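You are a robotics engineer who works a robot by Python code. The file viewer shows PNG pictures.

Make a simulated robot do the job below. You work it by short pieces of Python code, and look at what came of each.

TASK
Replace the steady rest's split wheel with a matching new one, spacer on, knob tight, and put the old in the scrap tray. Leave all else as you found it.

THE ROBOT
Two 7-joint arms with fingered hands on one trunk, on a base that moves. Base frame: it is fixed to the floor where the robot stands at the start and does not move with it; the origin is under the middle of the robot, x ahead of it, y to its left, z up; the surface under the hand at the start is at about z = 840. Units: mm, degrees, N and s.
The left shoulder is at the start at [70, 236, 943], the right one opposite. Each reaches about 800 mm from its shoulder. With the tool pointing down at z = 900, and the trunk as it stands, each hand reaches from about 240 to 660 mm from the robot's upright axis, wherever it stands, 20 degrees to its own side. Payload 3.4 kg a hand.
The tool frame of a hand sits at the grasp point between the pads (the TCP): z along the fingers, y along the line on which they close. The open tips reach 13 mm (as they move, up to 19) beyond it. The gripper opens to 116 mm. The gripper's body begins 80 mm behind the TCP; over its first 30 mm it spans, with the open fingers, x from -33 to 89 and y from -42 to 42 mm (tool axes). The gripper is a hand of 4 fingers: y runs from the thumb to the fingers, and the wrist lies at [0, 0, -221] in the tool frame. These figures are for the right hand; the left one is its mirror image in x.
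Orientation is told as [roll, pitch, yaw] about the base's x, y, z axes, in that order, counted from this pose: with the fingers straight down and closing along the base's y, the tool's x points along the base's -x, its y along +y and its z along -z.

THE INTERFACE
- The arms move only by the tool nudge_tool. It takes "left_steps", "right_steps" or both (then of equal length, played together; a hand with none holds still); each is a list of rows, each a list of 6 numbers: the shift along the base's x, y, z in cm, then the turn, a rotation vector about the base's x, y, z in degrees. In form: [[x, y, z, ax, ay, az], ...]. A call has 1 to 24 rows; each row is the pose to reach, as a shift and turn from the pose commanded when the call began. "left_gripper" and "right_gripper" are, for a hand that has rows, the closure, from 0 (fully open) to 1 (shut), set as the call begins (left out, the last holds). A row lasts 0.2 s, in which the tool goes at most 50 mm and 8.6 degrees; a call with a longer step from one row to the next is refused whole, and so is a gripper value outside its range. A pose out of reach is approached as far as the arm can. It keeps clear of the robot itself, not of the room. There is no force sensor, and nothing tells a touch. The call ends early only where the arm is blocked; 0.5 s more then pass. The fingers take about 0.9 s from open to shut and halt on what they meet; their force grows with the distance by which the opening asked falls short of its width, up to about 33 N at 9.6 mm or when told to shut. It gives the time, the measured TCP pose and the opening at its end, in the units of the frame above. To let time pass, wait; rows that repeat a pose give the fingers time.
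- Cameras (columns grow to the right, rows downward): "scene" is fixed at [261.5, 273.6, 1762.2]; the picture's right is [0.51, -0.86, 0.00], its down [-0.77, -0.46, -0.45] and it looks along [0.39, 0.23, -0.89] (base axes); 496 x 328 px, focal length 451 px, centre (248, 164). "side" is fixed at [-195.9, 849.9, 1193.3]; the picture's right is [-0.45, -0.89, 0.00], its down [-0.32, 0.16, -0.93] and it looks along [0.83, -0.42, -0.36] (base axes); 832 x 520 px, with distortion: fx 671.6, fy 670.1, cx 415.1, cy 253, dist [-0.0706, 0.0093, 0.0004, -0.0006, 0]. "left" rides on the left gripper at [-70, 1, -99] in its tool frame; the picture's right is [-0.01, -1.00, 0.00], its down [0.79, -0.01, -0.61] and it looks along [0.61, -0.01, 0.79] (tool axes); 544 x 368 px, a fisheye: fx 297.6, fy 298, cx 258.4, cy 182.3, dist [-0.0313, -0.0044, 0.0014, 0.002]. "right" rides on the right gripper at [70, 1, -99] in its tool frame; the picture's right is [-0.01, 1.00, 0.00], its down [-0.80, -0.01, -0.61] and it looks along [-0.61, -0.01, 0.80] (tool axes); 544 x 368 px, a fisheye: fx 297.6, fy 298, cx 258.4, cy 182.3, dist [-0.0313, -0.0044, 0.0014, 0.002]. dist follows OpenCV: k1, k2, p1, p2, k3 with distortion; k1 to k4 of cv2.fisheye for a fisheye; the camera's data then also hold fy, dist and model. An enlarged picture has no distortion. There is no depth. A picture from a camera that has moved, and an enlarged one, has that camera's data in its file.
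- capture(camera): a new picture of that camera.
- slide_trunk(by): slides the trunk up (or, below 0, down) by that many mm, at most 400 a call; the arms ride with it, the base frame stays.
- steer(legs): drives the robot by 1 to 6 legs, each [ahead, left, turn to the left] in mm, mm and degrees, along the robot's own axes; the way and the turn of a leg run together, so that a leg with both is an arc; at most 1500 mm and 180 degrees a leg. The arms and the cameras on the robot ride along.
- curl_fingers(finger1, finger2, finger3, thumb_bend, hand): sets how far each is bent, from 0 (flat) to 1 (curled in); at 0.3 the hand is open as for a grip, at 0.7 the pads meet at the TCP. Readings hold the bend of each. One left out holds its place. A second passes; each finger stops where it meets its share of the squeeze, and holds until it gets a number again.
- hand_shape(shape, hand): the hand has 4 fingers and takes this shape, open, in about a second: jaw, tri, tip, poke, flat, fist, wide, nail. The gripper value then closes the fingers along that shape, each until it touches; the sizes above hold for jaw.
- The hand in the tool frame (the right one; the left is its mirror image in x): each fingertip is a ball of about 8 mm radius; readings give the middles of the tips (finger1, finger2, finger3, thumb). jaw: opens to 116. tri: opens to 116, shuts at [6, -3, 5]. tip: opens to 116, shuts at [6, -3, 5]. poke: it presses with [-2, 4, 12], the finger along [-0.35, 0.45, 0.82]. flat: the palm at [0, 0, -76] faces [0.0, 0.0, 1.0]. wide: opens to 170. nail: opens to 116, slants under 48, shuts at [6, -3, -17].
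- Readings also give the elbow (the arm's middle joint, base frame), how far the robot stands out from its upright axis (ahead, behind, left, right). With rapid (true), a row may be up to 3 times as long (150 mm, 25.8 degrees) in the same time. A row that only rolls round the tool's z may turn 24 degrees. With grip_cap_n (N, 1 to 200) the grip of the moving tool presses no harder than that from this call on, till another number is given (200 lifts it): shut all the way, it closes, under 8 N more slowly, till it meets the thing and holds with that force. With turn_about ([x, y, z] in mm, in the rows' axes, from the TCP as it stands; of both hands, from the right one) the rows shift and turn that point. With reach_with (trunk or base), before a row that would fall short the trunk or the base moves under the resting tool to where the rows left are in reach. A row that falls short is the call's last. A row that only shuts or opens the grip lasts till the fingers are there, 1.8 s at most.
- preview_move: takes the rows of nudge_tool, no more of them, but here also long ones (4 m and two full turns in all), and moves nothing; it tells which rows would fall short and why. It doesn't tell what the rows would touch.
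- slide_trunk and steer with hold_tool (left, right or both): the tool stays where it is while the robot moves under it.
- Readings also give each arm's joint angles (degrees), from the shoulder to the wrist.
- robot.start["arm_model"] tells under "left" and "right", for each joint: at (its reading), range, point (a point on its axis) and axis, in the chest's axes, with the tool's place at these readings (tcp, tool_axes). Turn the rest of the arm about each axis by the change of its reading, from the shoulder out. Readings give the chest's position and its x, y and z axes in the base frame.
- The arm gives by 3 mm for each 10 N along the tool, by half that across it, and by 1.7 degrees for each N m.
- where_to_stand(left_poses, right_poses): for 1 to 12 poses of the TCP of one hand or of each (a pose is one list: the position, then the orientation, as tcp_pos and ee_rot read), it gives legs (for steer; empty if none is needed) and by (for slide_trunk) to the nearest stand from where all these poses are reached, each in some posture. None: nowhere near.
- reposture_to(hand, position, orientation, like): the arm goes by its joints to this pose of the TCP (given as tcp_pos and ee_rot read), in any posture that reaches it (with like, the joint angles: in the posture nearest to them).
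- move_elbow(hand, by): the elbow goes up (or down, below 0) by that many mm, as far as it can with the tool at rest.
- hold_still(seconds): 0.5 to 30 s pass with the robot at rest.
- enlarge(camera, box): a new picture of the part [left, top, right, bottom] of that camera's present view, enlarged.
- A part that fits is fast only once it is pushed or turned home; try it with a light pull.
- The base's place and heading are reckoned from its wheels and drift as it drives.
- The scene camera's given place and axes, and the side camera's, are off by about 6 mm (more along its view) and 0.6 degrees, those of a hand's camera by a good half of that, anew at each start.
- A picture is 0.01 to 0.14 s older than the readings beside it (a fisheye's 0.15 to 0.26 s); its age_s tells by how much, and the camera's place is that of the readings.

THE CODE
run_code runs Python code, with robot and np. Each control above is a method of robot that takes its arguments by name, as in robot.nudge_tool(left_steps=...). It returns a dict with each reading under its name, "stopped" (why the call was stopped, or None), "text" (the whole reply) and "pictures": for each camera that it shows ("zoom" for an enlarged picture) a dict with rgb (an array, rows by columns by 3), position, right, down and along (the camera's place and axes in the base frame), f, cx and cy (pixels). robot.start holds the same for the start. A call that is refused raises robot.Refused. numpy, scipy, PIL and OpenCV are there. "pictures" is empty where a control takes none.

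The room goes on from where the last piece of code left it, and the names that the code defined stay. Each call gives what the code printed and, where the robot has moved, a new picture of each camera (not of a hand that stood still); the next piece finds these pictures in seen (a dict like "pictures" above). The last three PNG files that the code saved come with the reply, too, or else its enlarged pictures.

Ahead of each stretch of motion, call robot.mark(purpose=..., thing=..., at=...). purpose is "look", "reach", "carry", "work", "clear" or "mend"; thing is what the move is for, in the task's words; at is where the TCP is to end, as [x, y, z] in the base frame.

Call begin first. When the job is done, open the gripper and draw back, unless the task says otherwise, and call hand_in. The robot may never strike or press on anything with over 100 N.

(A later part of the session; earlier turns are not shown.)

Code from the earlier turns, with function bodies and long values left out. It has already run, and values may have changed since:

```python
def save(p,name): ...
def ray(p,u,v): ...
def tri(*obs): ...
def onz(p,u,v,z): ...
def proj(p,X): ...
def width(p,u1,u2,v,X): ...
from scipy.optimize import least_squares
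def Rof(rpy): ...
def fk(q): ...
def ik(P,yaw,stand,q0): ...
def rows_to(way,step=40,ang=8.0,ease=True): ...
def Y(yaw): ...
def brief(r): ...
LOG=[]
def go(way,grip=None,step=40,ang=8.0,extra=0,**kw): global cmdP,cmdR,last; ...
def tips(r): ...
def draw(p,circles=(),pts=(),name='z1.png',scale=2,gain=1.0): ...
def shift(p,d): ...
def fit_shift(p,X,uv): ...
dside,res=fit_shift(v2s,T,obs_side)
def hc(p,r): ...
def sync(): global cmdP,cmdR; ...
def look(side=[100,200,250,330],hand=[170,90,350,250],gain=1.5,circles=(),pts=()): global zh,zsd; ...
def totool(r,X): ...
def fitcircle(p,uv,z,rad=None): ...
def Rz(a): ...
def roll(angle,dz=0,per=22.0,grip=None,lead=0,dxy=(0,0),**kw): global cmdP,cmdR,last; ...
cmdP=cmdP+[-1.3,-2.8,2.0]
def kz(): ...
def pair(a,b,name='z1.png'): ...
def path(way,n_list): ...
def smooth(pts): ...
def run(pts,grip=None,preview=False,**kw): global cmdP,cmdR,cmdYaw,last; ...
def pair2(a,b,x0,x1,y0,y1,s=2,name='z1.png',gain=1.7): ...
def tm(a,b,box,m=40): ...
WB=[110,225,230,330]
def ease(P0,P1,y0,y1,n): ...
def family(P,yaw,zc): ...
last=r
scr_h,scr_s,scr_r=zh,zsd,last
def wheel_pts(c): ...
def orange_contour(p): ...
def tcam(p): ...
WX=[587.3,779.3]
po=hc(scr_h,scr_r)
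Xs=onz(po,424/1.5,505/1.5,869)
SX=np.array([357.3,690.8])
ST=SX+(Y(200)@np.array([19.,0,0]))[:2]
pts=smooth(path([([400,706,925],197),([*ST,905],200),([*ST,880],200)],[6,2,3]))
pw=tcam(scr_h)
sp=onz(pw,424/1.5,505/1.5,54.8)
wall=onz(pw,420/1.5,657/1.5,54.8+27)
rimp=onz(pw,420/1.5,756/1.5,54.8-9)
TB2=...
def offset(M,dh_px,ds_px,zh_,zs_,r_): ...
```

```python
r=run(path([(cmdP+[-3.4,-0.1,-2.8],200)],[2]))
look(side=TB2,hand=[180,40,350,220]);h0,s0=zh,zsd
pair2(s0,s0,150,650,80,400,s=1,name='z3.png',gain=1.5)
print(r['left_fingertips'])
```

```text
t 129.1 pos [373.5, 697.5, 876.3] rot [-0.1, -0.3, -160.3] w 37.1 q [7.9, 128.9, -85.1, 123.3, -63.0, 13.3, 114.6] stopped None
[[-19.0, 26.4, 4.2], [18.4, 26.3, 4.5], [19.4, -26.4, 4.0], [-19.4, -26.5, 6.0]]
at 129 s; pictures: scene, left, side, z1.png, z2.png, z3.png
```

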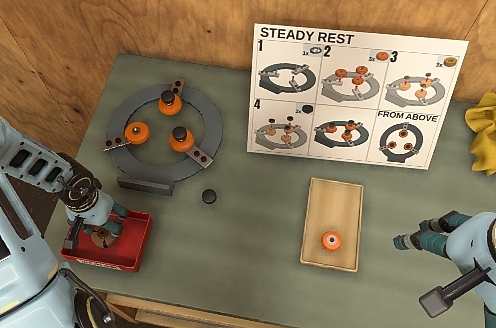

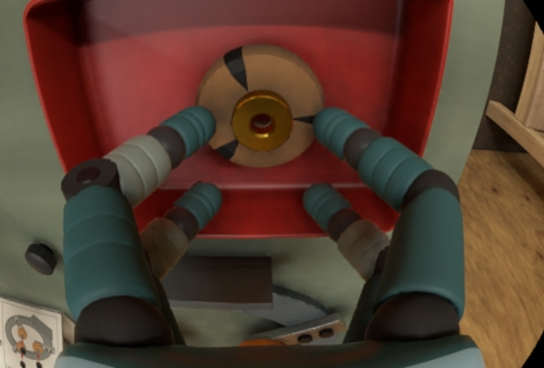

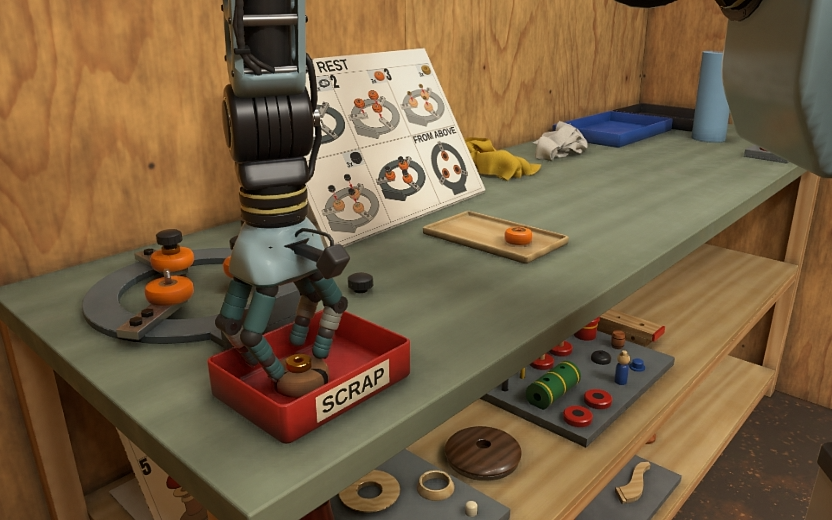

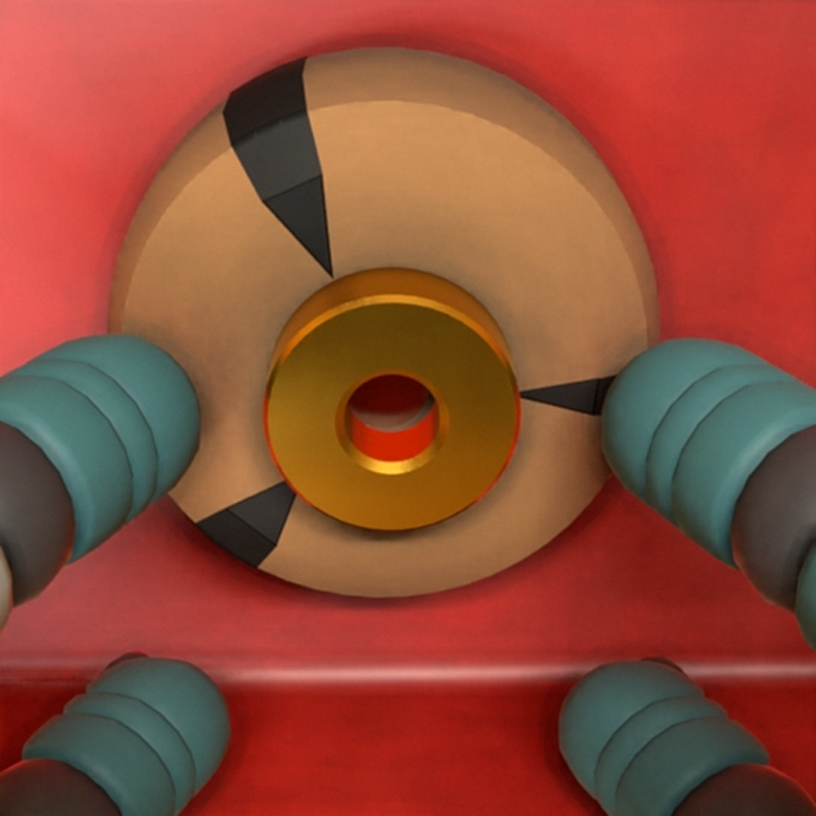

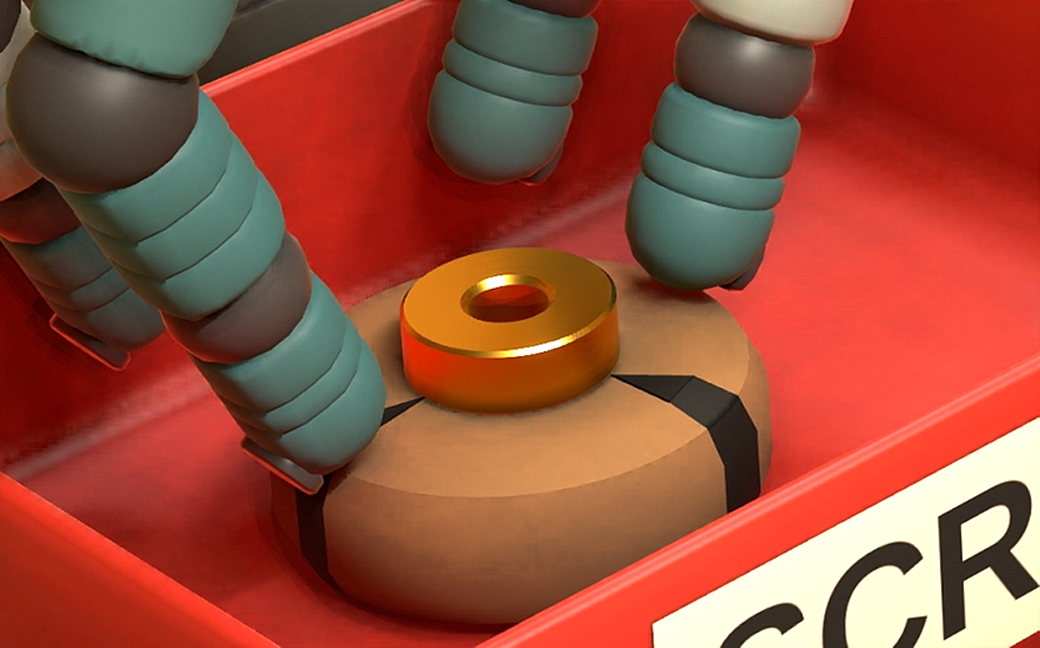

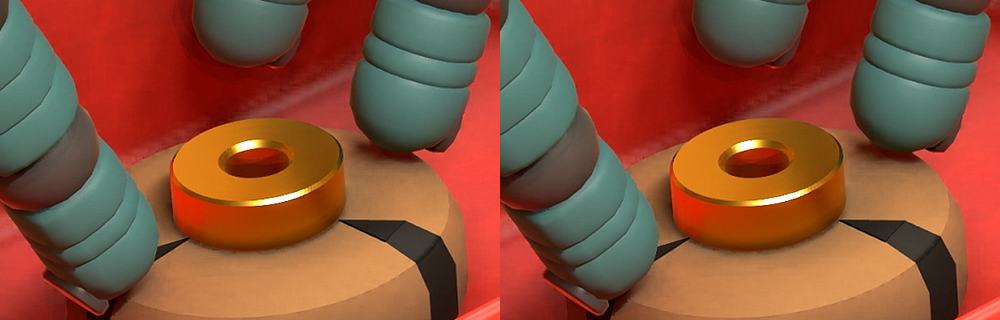

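```python
dt,db=offset([-19,0,4.6],[-9.5,5],[-1,-12],zh,zsd,last)
r=run([(cmdP,200)],grip=1.0,grip_cap_n=10)
print(r['left_fingertips'])
look(side=TB2,hand=[180,40,350,220]);h0,s0=zh,zsd
robot.mark(purpose="carry",thing="spacer",at=[606,780,890])
r=run(path([(cmdP+[0,0,5],200)],[2]))
print(r['left_fingertips'])
look(side=TB2,hand=[180,40,350,220])
pair2(s0,zsd,200,620,100,400,s=1.5,name='z3.png',gain=1.5)
```

```text
tool offset [ 0.3   0.7  -0.95] base [ 0.52 -0.55  0.94] res [2.  2.6 3.8 1.4]
t 130.5 pos [371.6, 697.9, 877.6] rot [-0.2, -0.2, -160.2] w 16.0 q [8.1, 129.0, -85.1, 123.3, -62.9, 13.6, 114.5] stopped None
[[-19.1, 20.8, 4.4], [19.3, 11.8, 3.8], [18.7, -11.8, 4.0], [-19.5, -16.5, 5.0]]
t 131.5 pos [372.4, 696.6, 880.8] rot [-0.1, -0.2, -160.1] w 7.4 q [8.9, 130.0, -85.4, 123.9, -62.4, 14.2, 113.8] stopped None
[[-19.2, 14.2, 3.4], [19.4, 6.9, 5.1], [19.2, -6.3, 4.7], [-18.6, -9.8, 3.3]]
at 132 s; pictures: scene, left, side, z1.png, z2.png, z3.png
```

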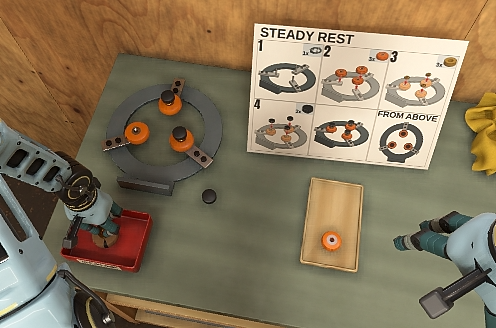

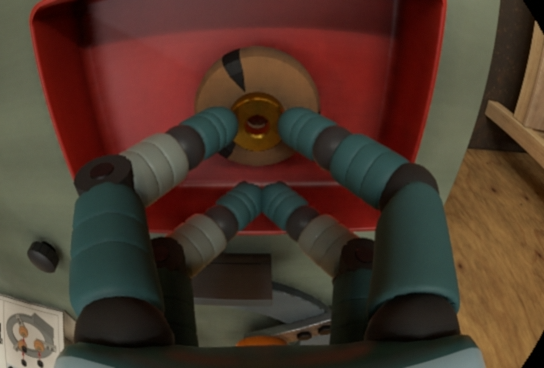

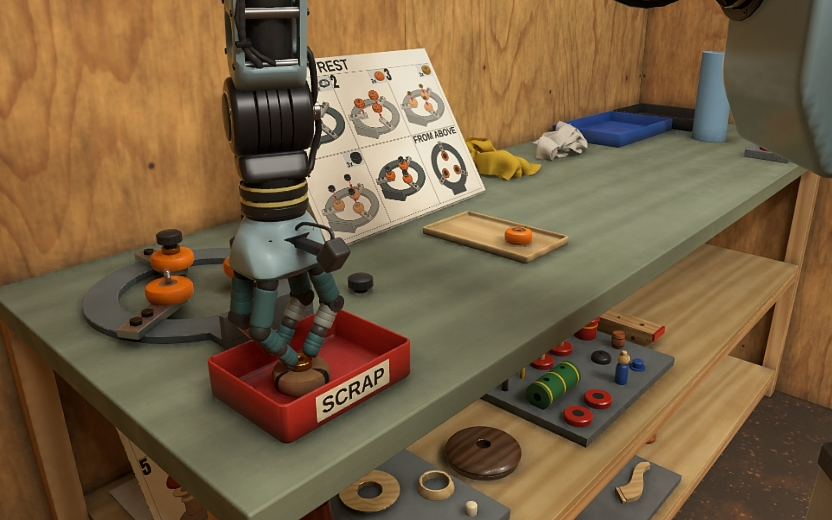

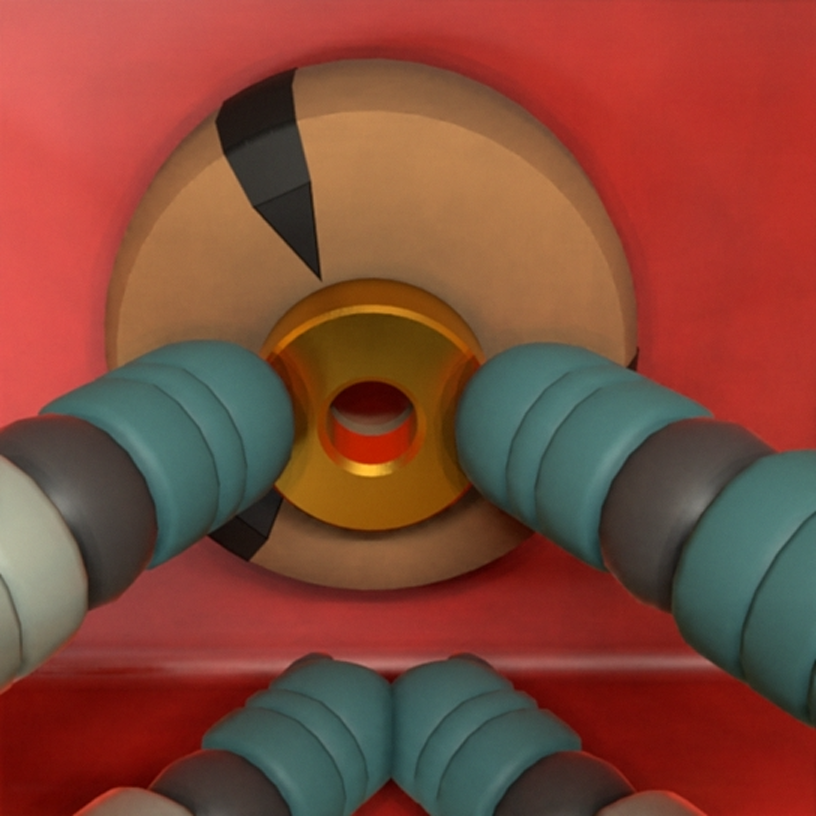

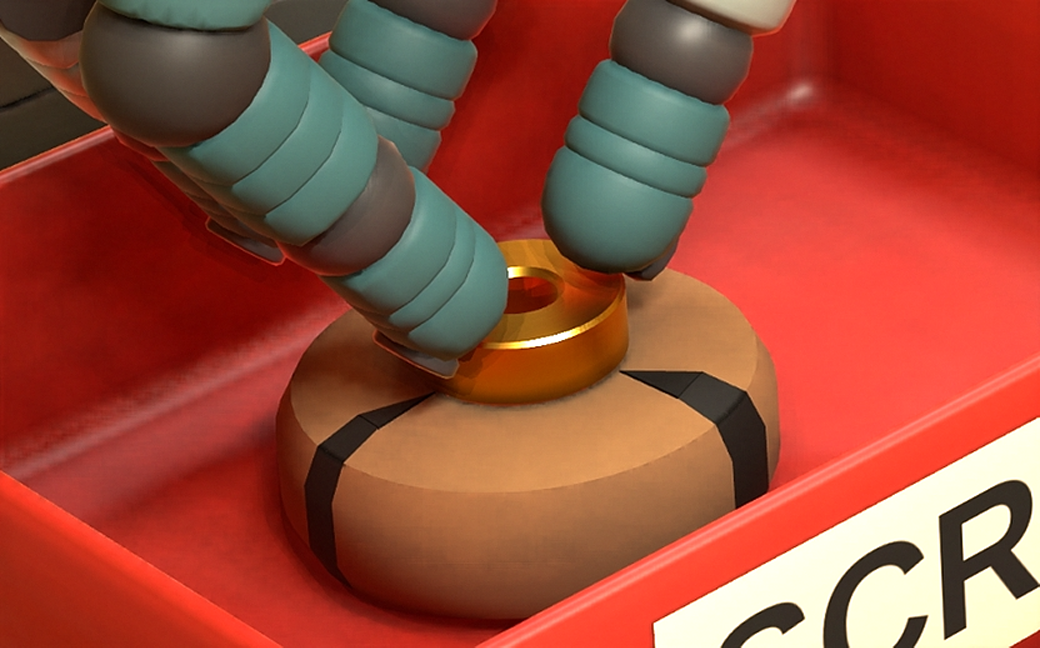

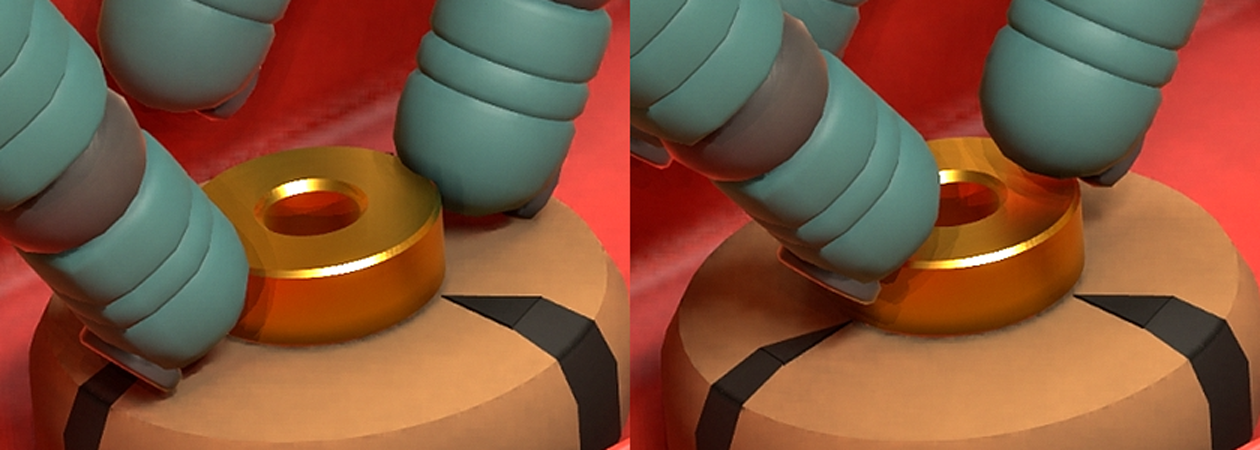

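```python
draw(h0,name='z1.png',scale=1.5,gain=1.5);draw(s0,name='z2.png',scale=1.25,gain=1.5)
for c,rr in LOG[-4:]: print(c.round(1),rr['clock'],rr['left_tcp_pos'],rr['left_fingertips'],rr['left_bend'])
print(LOG[-2][1]['text'])
```

```text
[375.2 697.3 880. ] 128.3 [377.2, 697.8, 879.6] [[-19.0, 26.4, 4.2], [18.4, 26.3, 4.5], [19.4, -26.4, 4.0], [-19.4, -26.5, 6.0]] [0.57, 0.58, 0.57, 0.57]
[371.8 697.2 877.2] 129.1 [373.5, 697.5, 876.3] [[-19.0, 26.4, 4.2], [18.4, 26.3, 4.5], [19.4, -26.4, 4.0], [-19.4, -26.5, 6.0]] [0.57, 0.58, 0.57, 0.57]
[371.8 697.2 877.2] 130.5 [371.6, 697.9, 877.6] [[-19.1, 20.8, 4.4], [19.3, 11.8, 3.8], [18.7, -11.8, 4.0], [-19.5, -16.5, 5.0]] [0.62, 0.67, 0.67, 0.64]
[371.8 697.2 882.2] 131.5 [372.4, 696.6, 880.8] [[-19.2, 14.2, 3.4], [19.4, 6.9, 5.1], [19.2, -6.3, 4.7], [-18.6, -9.8, 3.3]] [0.66, 0.71, 0.71, 0.67]
clock: 130.5
left_tcp_pos: [371.6, 697.9, 877.6]
left_ee_rot: [-0.2, -0.2, -160.2]
left_grip_width: 16.0
left_shape: jaw
left_bend: [0.62, 0.67, 0.67, 0.64]
left_fingertips: [[-19.1, 20.8, 4.4], [19.3, 11.8, 3.8], [18.7, -11.8, 4.0], [-19.5, -16.5, 5.0]]
left_joint angles: [8.1, 129.0, -85.1, 123.3, -62.9, 13.6, 114.5]
left_elbow: [287.7, 675.5, 1391.4]
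right_tcp_pos: [459.6, 134.5, 1291.6]
right_ee_rot: [-0.1, 0.1, -29.3]
right_grip_width: 116.1
right_shape: jaw
right_bend: [0.3, 0.3, 0.3, 0.3]
right_fingertips: [[18.9, 66.7, 4.9], [-19.2, 65.8, 5.3], [-19.6, -66.4, 5.0], [19.4, -66.2, 4.6]]
right_joint angles: [121.1, -17.5, -80.1, 29.8, -74.0, 115.1, 143.5]
right_elbow: [198.9, 49.8, 1376.3]
left joints allow a turn about the tool's z of: [300.0, -180.0]
trunk travel left (down, up): [-750.0, 190.0]
robot x, y, heading: [11.8, 301.5, -29.3]
stands out: [519.0, 263.0, 582.0, 300.0]
chest position: [17.2, 297.4, 1244.1]
chest axes: [[0.872, -0.4895, -0.0014], [0.4895, 0.872, -0.0019], [0.0022, 0.001, 1.0]]
at 132 s; pictures: z1.png, z2.png
```

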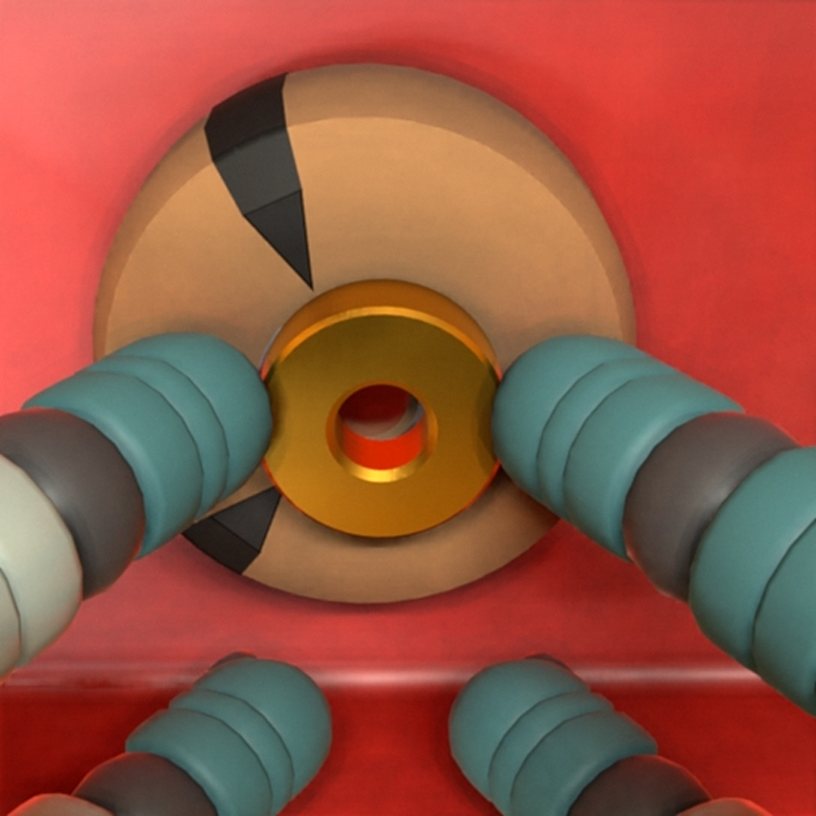

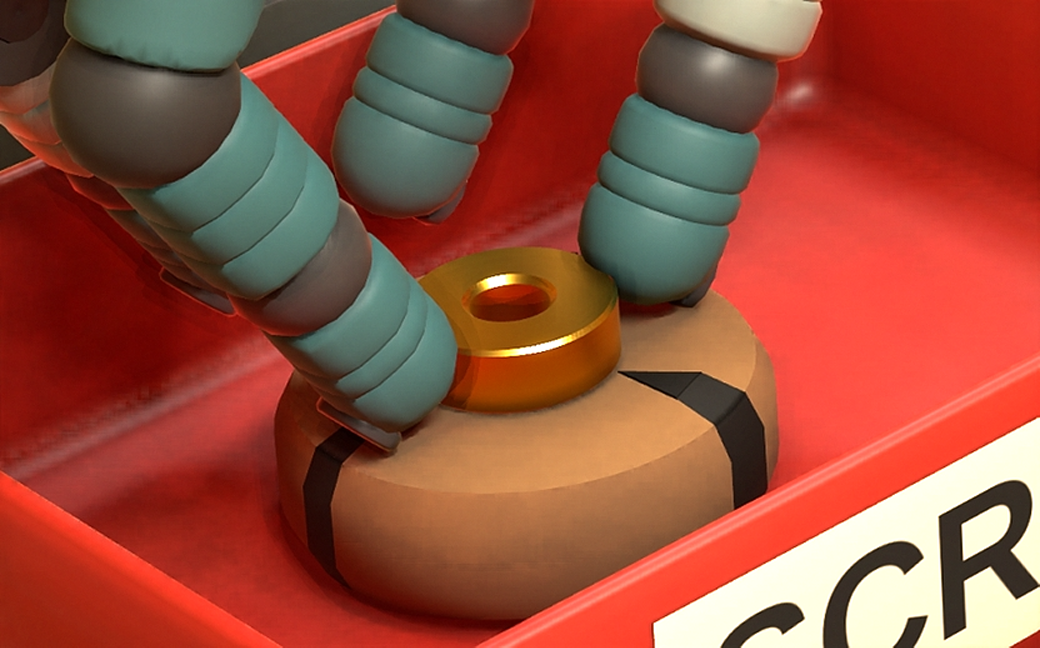

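```python
look(side=TB2,hand=[180,40,350,220])
```

```text
at 132 s; pictures: z1.png, z2.png
```

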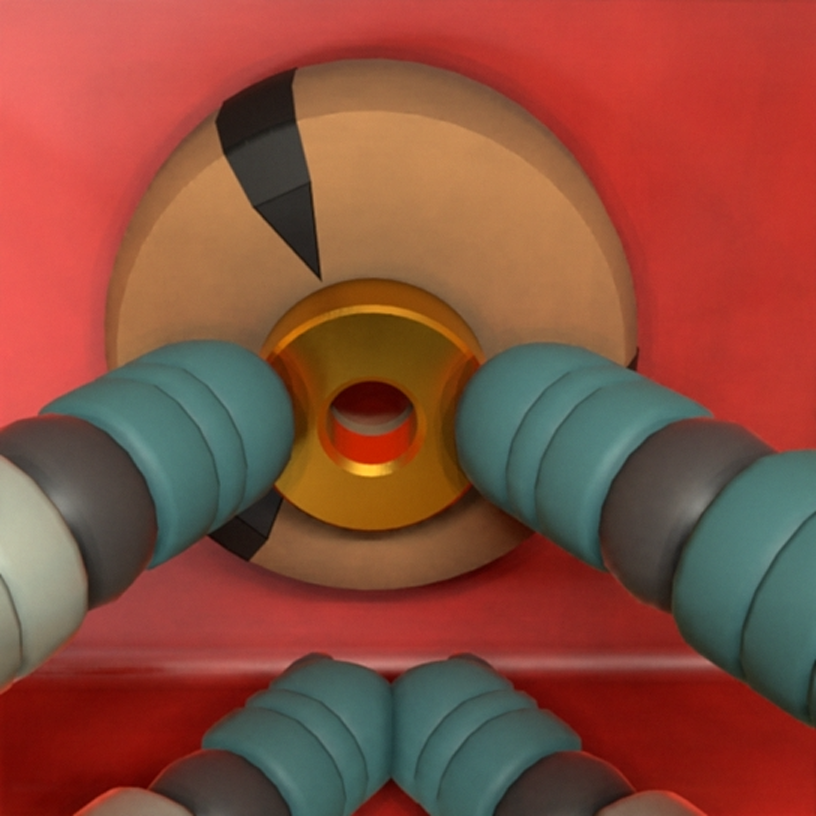

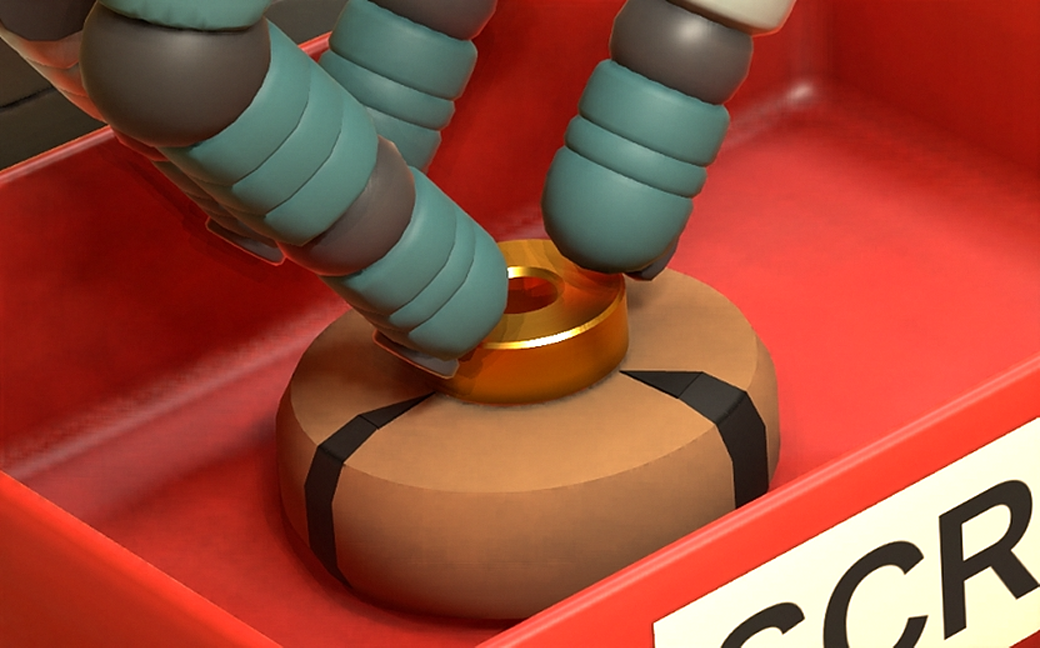

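```python
h1,s1=zh,zsd
r=run(path([(cmdP+[0,0,4],200)],[4]))
print(r['left_fingertips'])
look(side=TB2,hand=[180,40,350,220])
pair2(s1,zsd,250,570,100,400,s=2,name='z3.png',gain=1.5)
```

```text
t 132.7 pos [371.9, 697.6, 883.6] rot [-0.1, -0.1, -160.2] w 6.8 q [9.2, 130.7, -85.4, 124.4, -62.1, 14.4, 113.5] stopped None
[[-18.4, 13.5, 4.0], [19.2, 5.6, 4.5], [19.2, -5.1, 4.5], [-18.6, -9.8, 3.3]]
at 133 s; pictures: scene, side, z1.png, z2.png, z3.png
```

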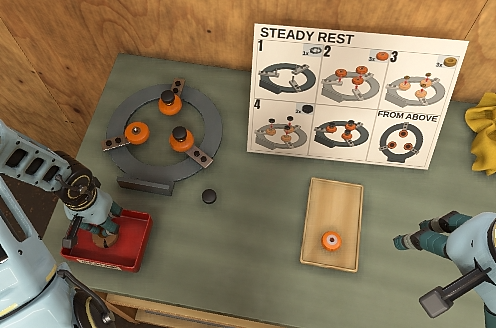

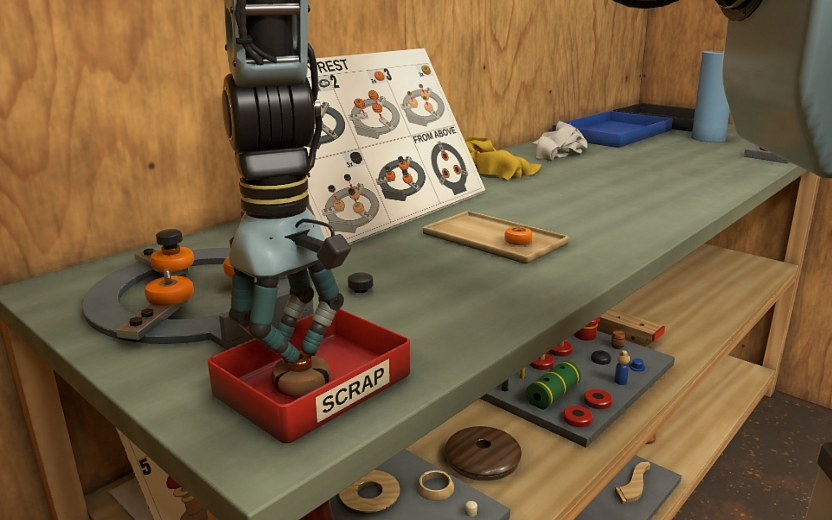

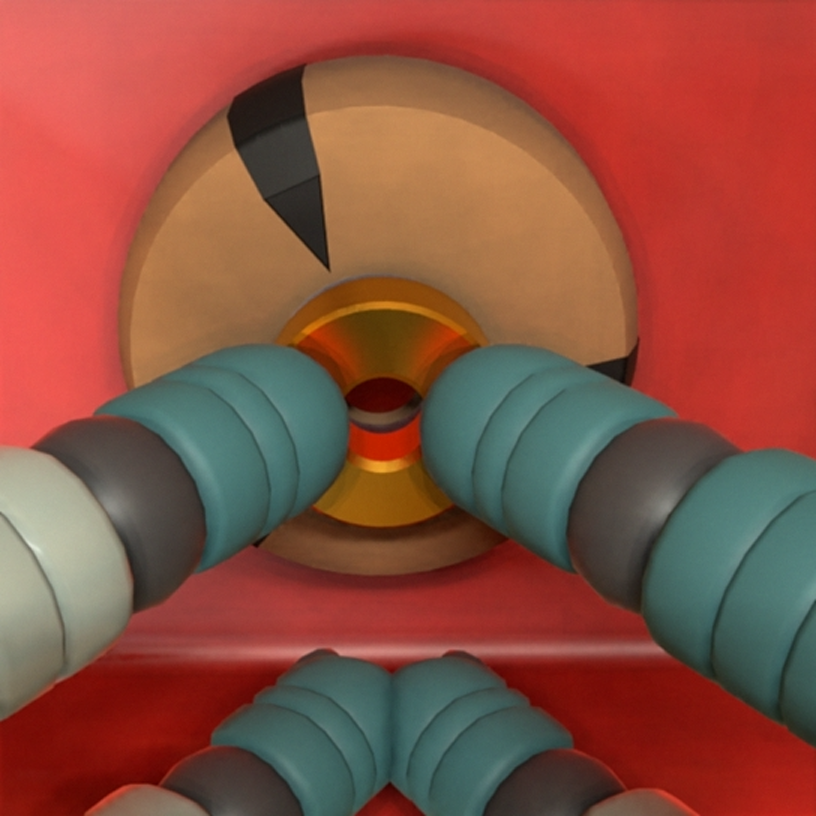

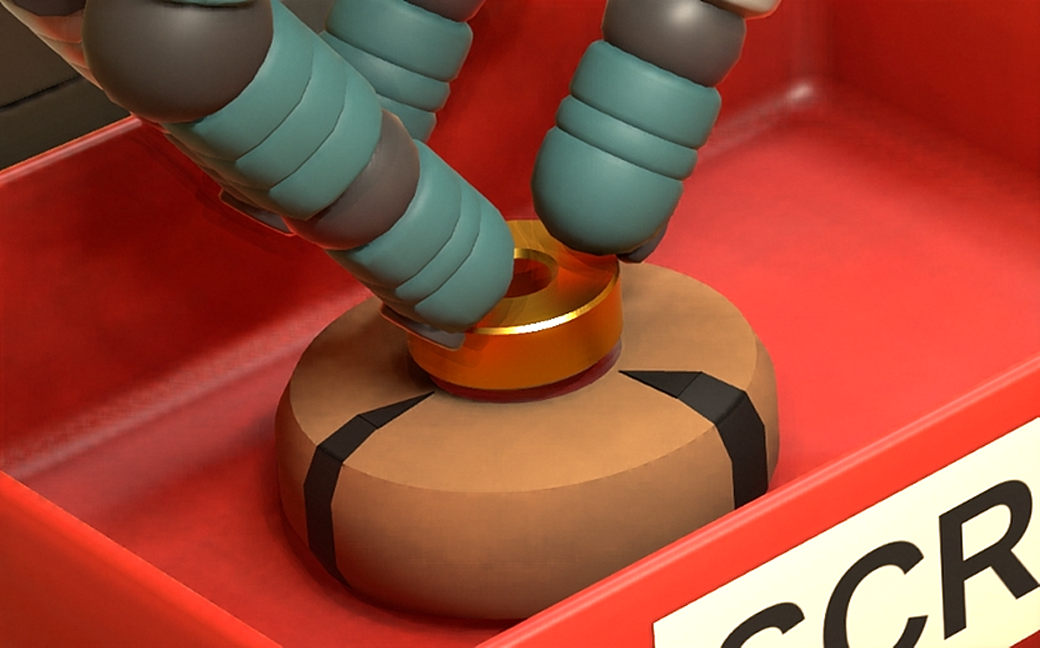

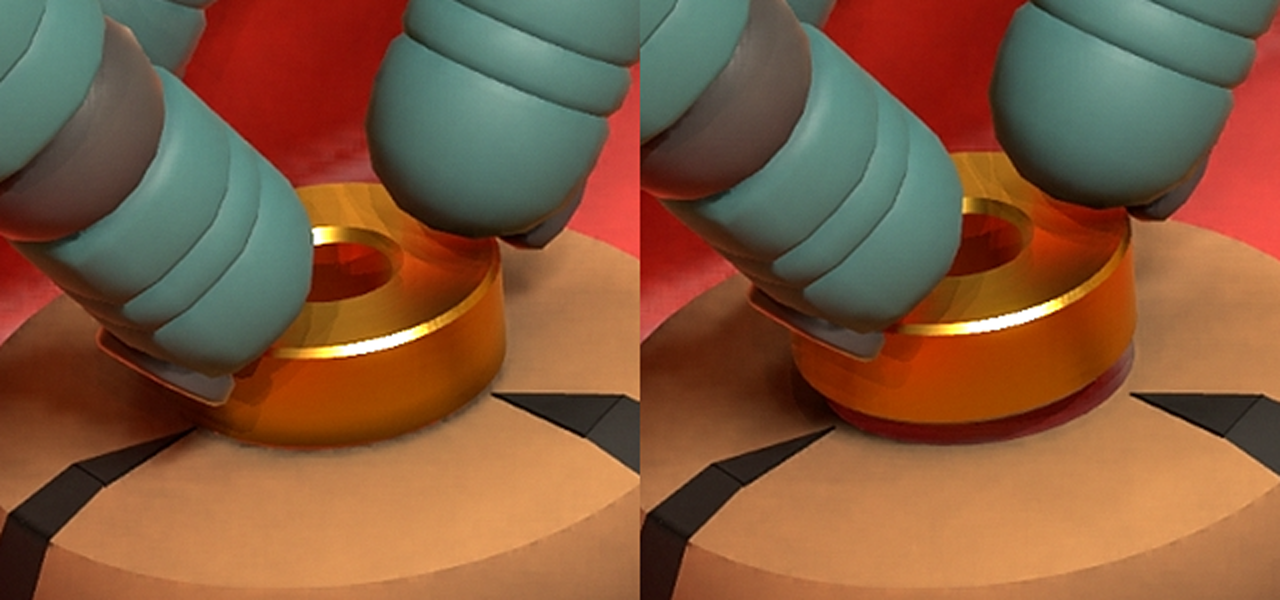

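```python
h1,s1=zh,zsd
r=run(path([(cmdP+[0,0,7],200)],[8]))
print(r['left_fingertips'])
look(side=TB2,hand=[180,40,350,220])
pair2(s1,zsd,250,570,60,360,s=2,name='z3.png',gain=1.5)
print('spacer',tm(s1,zsd,(385,235,495,300),m=60),'left tip',tm(s1,zsd,(300,150,400,255),m=60),'right tip',tm(s1,zsd,(440,90,545,190),m=60))
print('hand view spacer',tm(h1,zh,(200,180,320,240),m=20),tm(h1,zh,(215,300,300,352),m=20))
```

```text
t 134.6 pos [372.3, 696.6, 892.2] rot [-0.1, -0.2, -160.2] w 6.8 q [10.3, 132.2, -85.7, 125.2, -61.3, 15.5, 112.5] stopped None
[[-18.4, 13.5, 4.0], [19.2, 5.6, 4.5], [19.2, -5.1, 4.5], [-18.6, -9.8, 3.3]]
spacer (np.int64(-1), np.int64(-44), 0.93) left tip (np.int64(-1), np.int64(-45), 0.98) right tip (np.int64(1), np.int64(-44), 0.99)
hand view spacer (np.int64(0), np.int64(0), 0.71) (np.int64(0), np.int64(0), 0.98)
at 135 s; pictures: scene, left, side, z1.png, z2.png, z3.png
```

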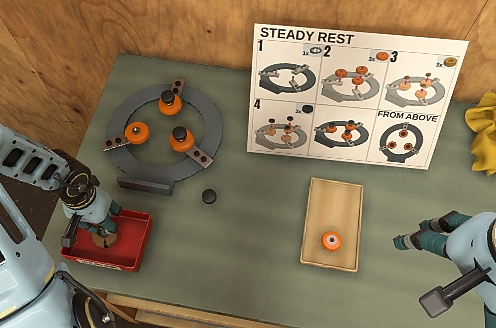

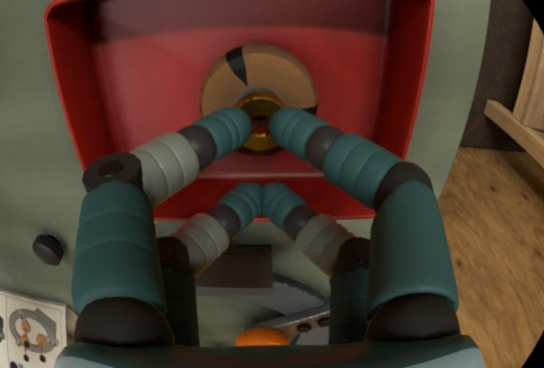

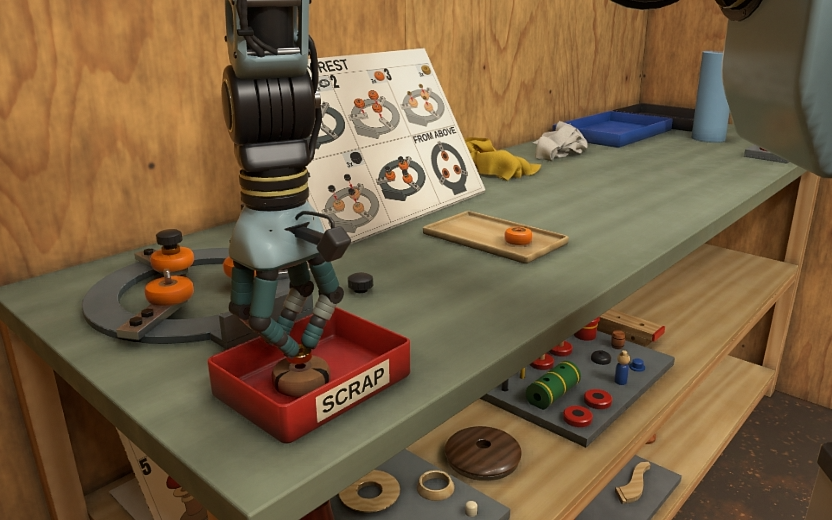

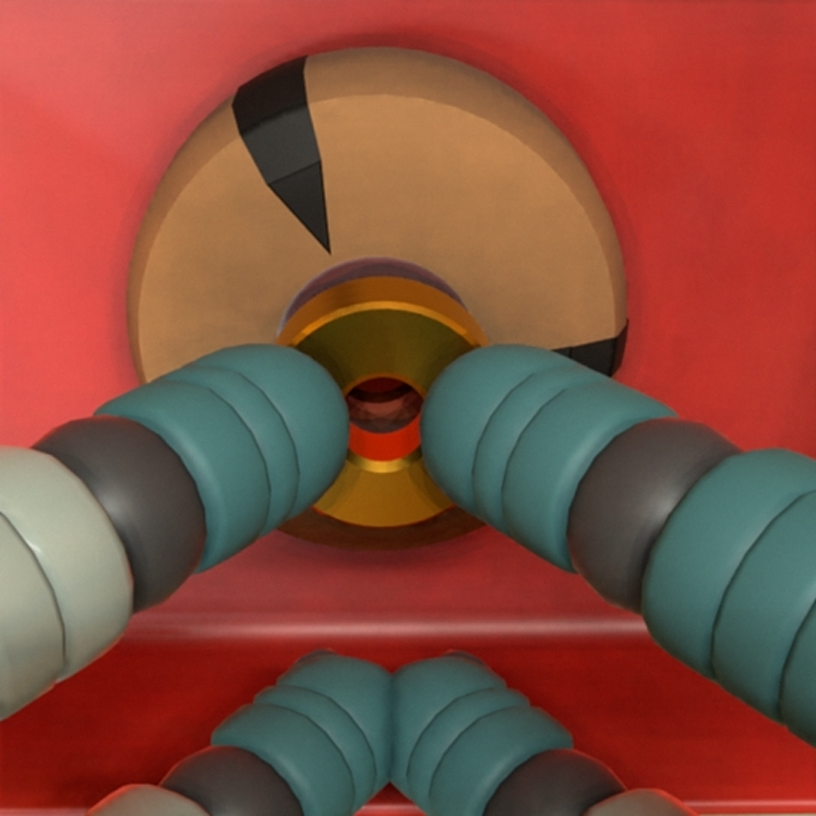

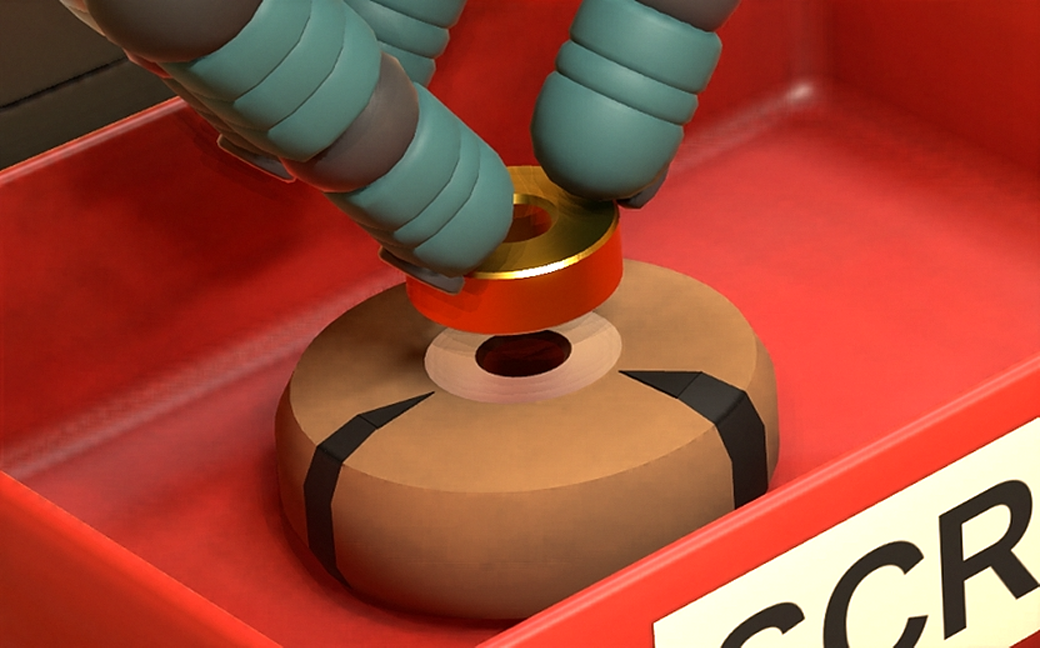

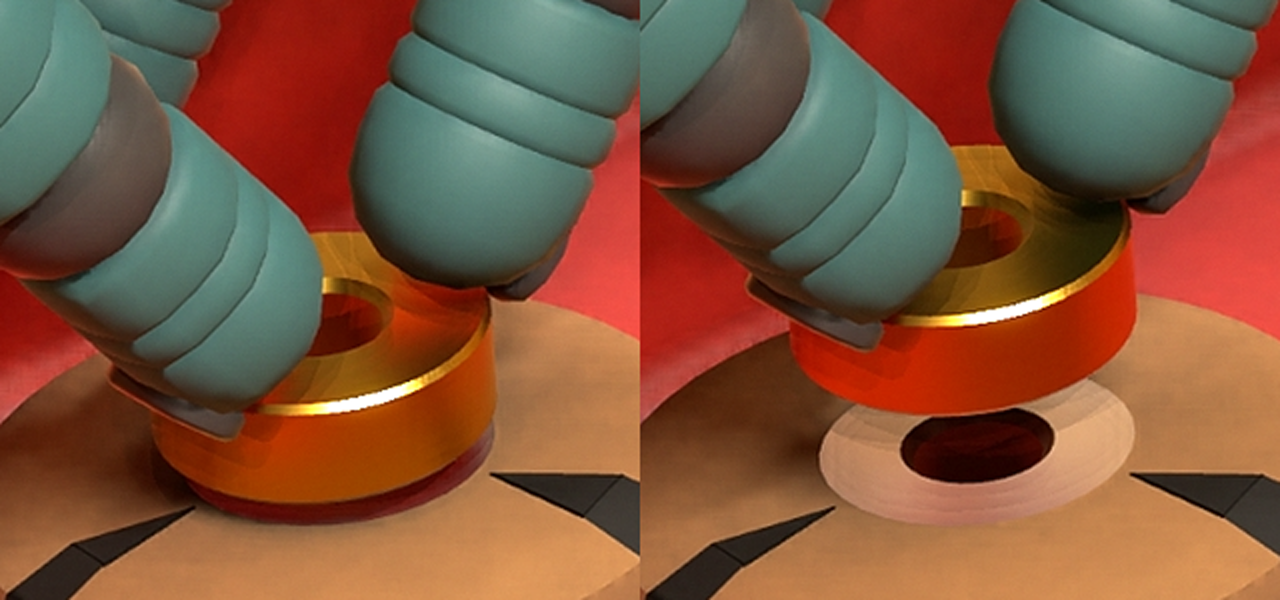

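```python
hS=zh
spt=onz(tcam(zh),385/1.5,424/1.5,11.0);print('spacer in tool (camera estimate)',spt)
off=Y(172)@np.array([-19.0,1.5,0]);SXY=np.array([587.4,779.6])-off[:2];print(SXY)
P1=np.array([*cmdP[:2],930.]);P2=np.array([*SXY,932.])
pts=ease(cmdP.copy(),P1,200,200,5)+ease(P1,P2,200,172,15)+ease(P2,[*SXY,922],172,172,3)
pts=smooth(pts)
run(pts,preview=True)
robot.mark(purpose="carry",thing="spacer",at=[float(SXY[0]),float(SXY[1]),908])
r=run(pts)
print(r['left_fingertips'])
SB=[130,235,210,310]
look(side=SB,hand=[180,0,380,200])
```

```text
spacer in tool (camera estimate) [-13.82190706   3.12368089  11.        ]
[606.42385296 778.44111318]
every row is in reach
left fingertips at the last pose, as now bent (base frame): [[586.0, 769.0, 917.0], [625.0, 770.0, 915.0], [626.0, 781.0, 915.0], [589.0, 791.0, 917.0]]
t 139.7 pos [607.6, 778.1, 920.4] rot [-0.2, -0.2, 171.7] w 6.4 q [19.1, 98.1, -53.8, 61.4, -65.0, 64.5, 71.7] stopped None
[[-19.4, 12.4, 2.8], [19.2, 5.6, 4.5], [19.2, -5.1, 4.5], [-18.6, -9.8, 3.3]]
at 140 s; pictures: scene, left, side, z1.png, z2.png
```

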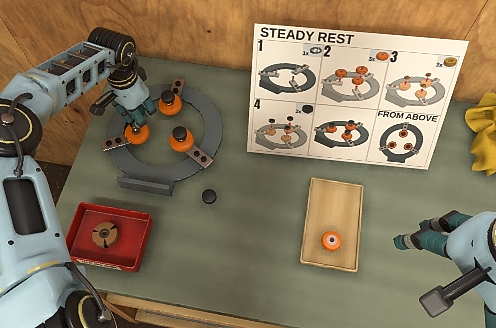

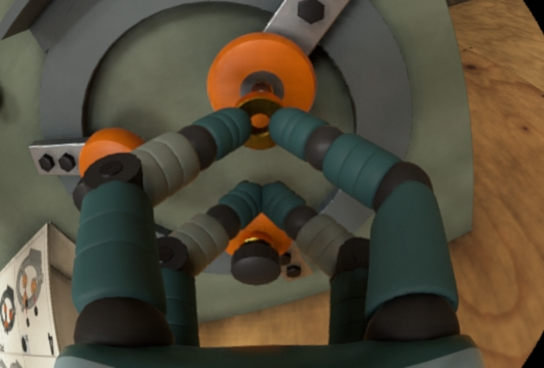

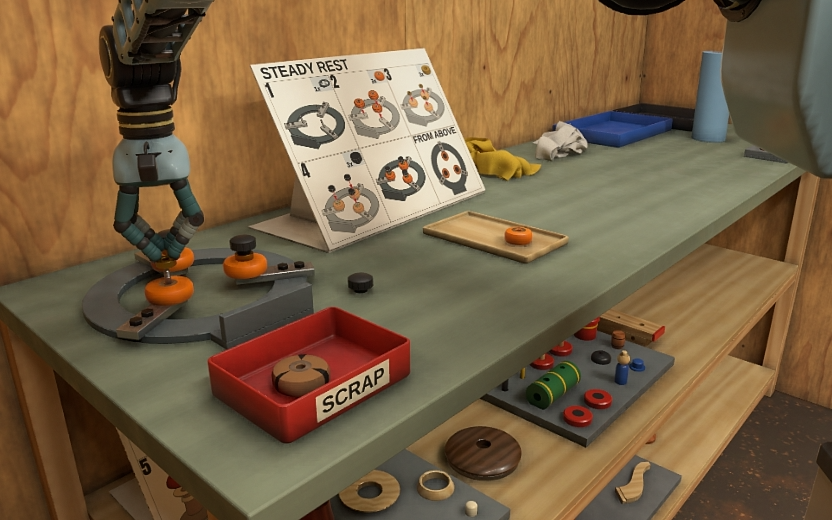

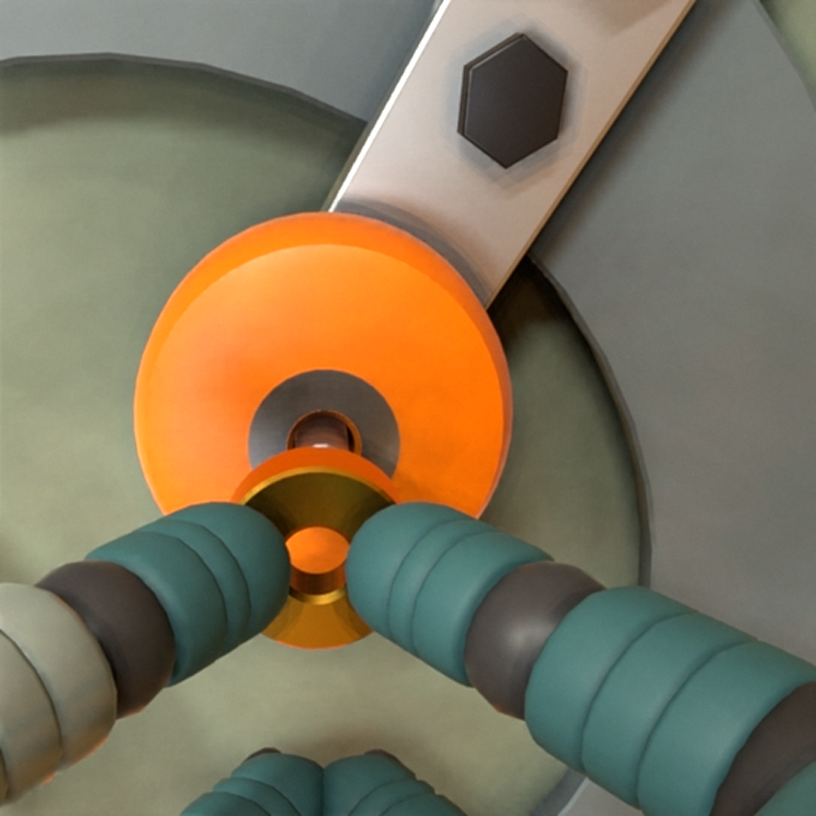

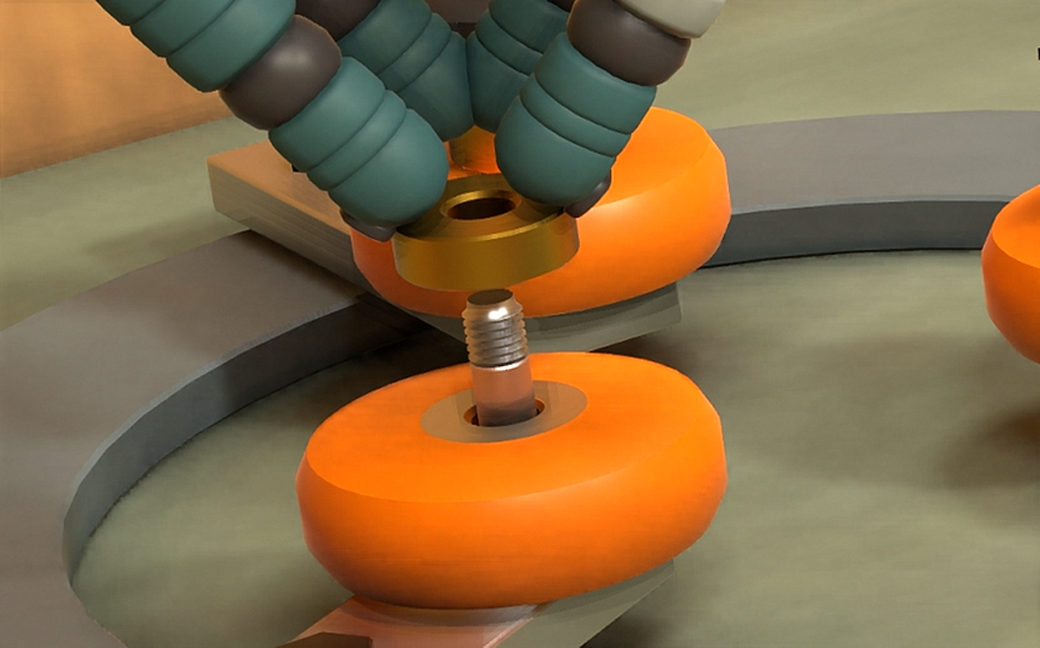

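```python
M=onz(tcam(zh),324.5/1.5,444.5/1.5,40.0);print(M)
dt,db=offset(M,[318-324,563-444.5],[481-506,206-411],zh,zsd,last)
```

```text
[-18.46140738   2.17283812  40.        ]
tool offset [  4.14   0.6  -29.06] base [ 4.09 -1.31 29.04] res [ 2.7 -0.1  2.9 -0.5]
at 140 s; pictures: none, as the robot has not moved
```

```python
r=run(path([(cmdP+[-4.0,1.2,-1.5],172),(cmdP+[-4.0,1.2,-3.5],172)],[2,1]))
look(side=SB,hand=[200,40,330,170])
```

```text
t 141.5 pos [602.0, 781.0, 917.3] rot [-0.2, -0.2, 171.7] w 6.4 q [18.7, 99.2, -55.6, 62.8, -63.3, 62.8, 71.5] stopped None
at 141 s; pictures: scene, left, side, z1.png, z2.png
```

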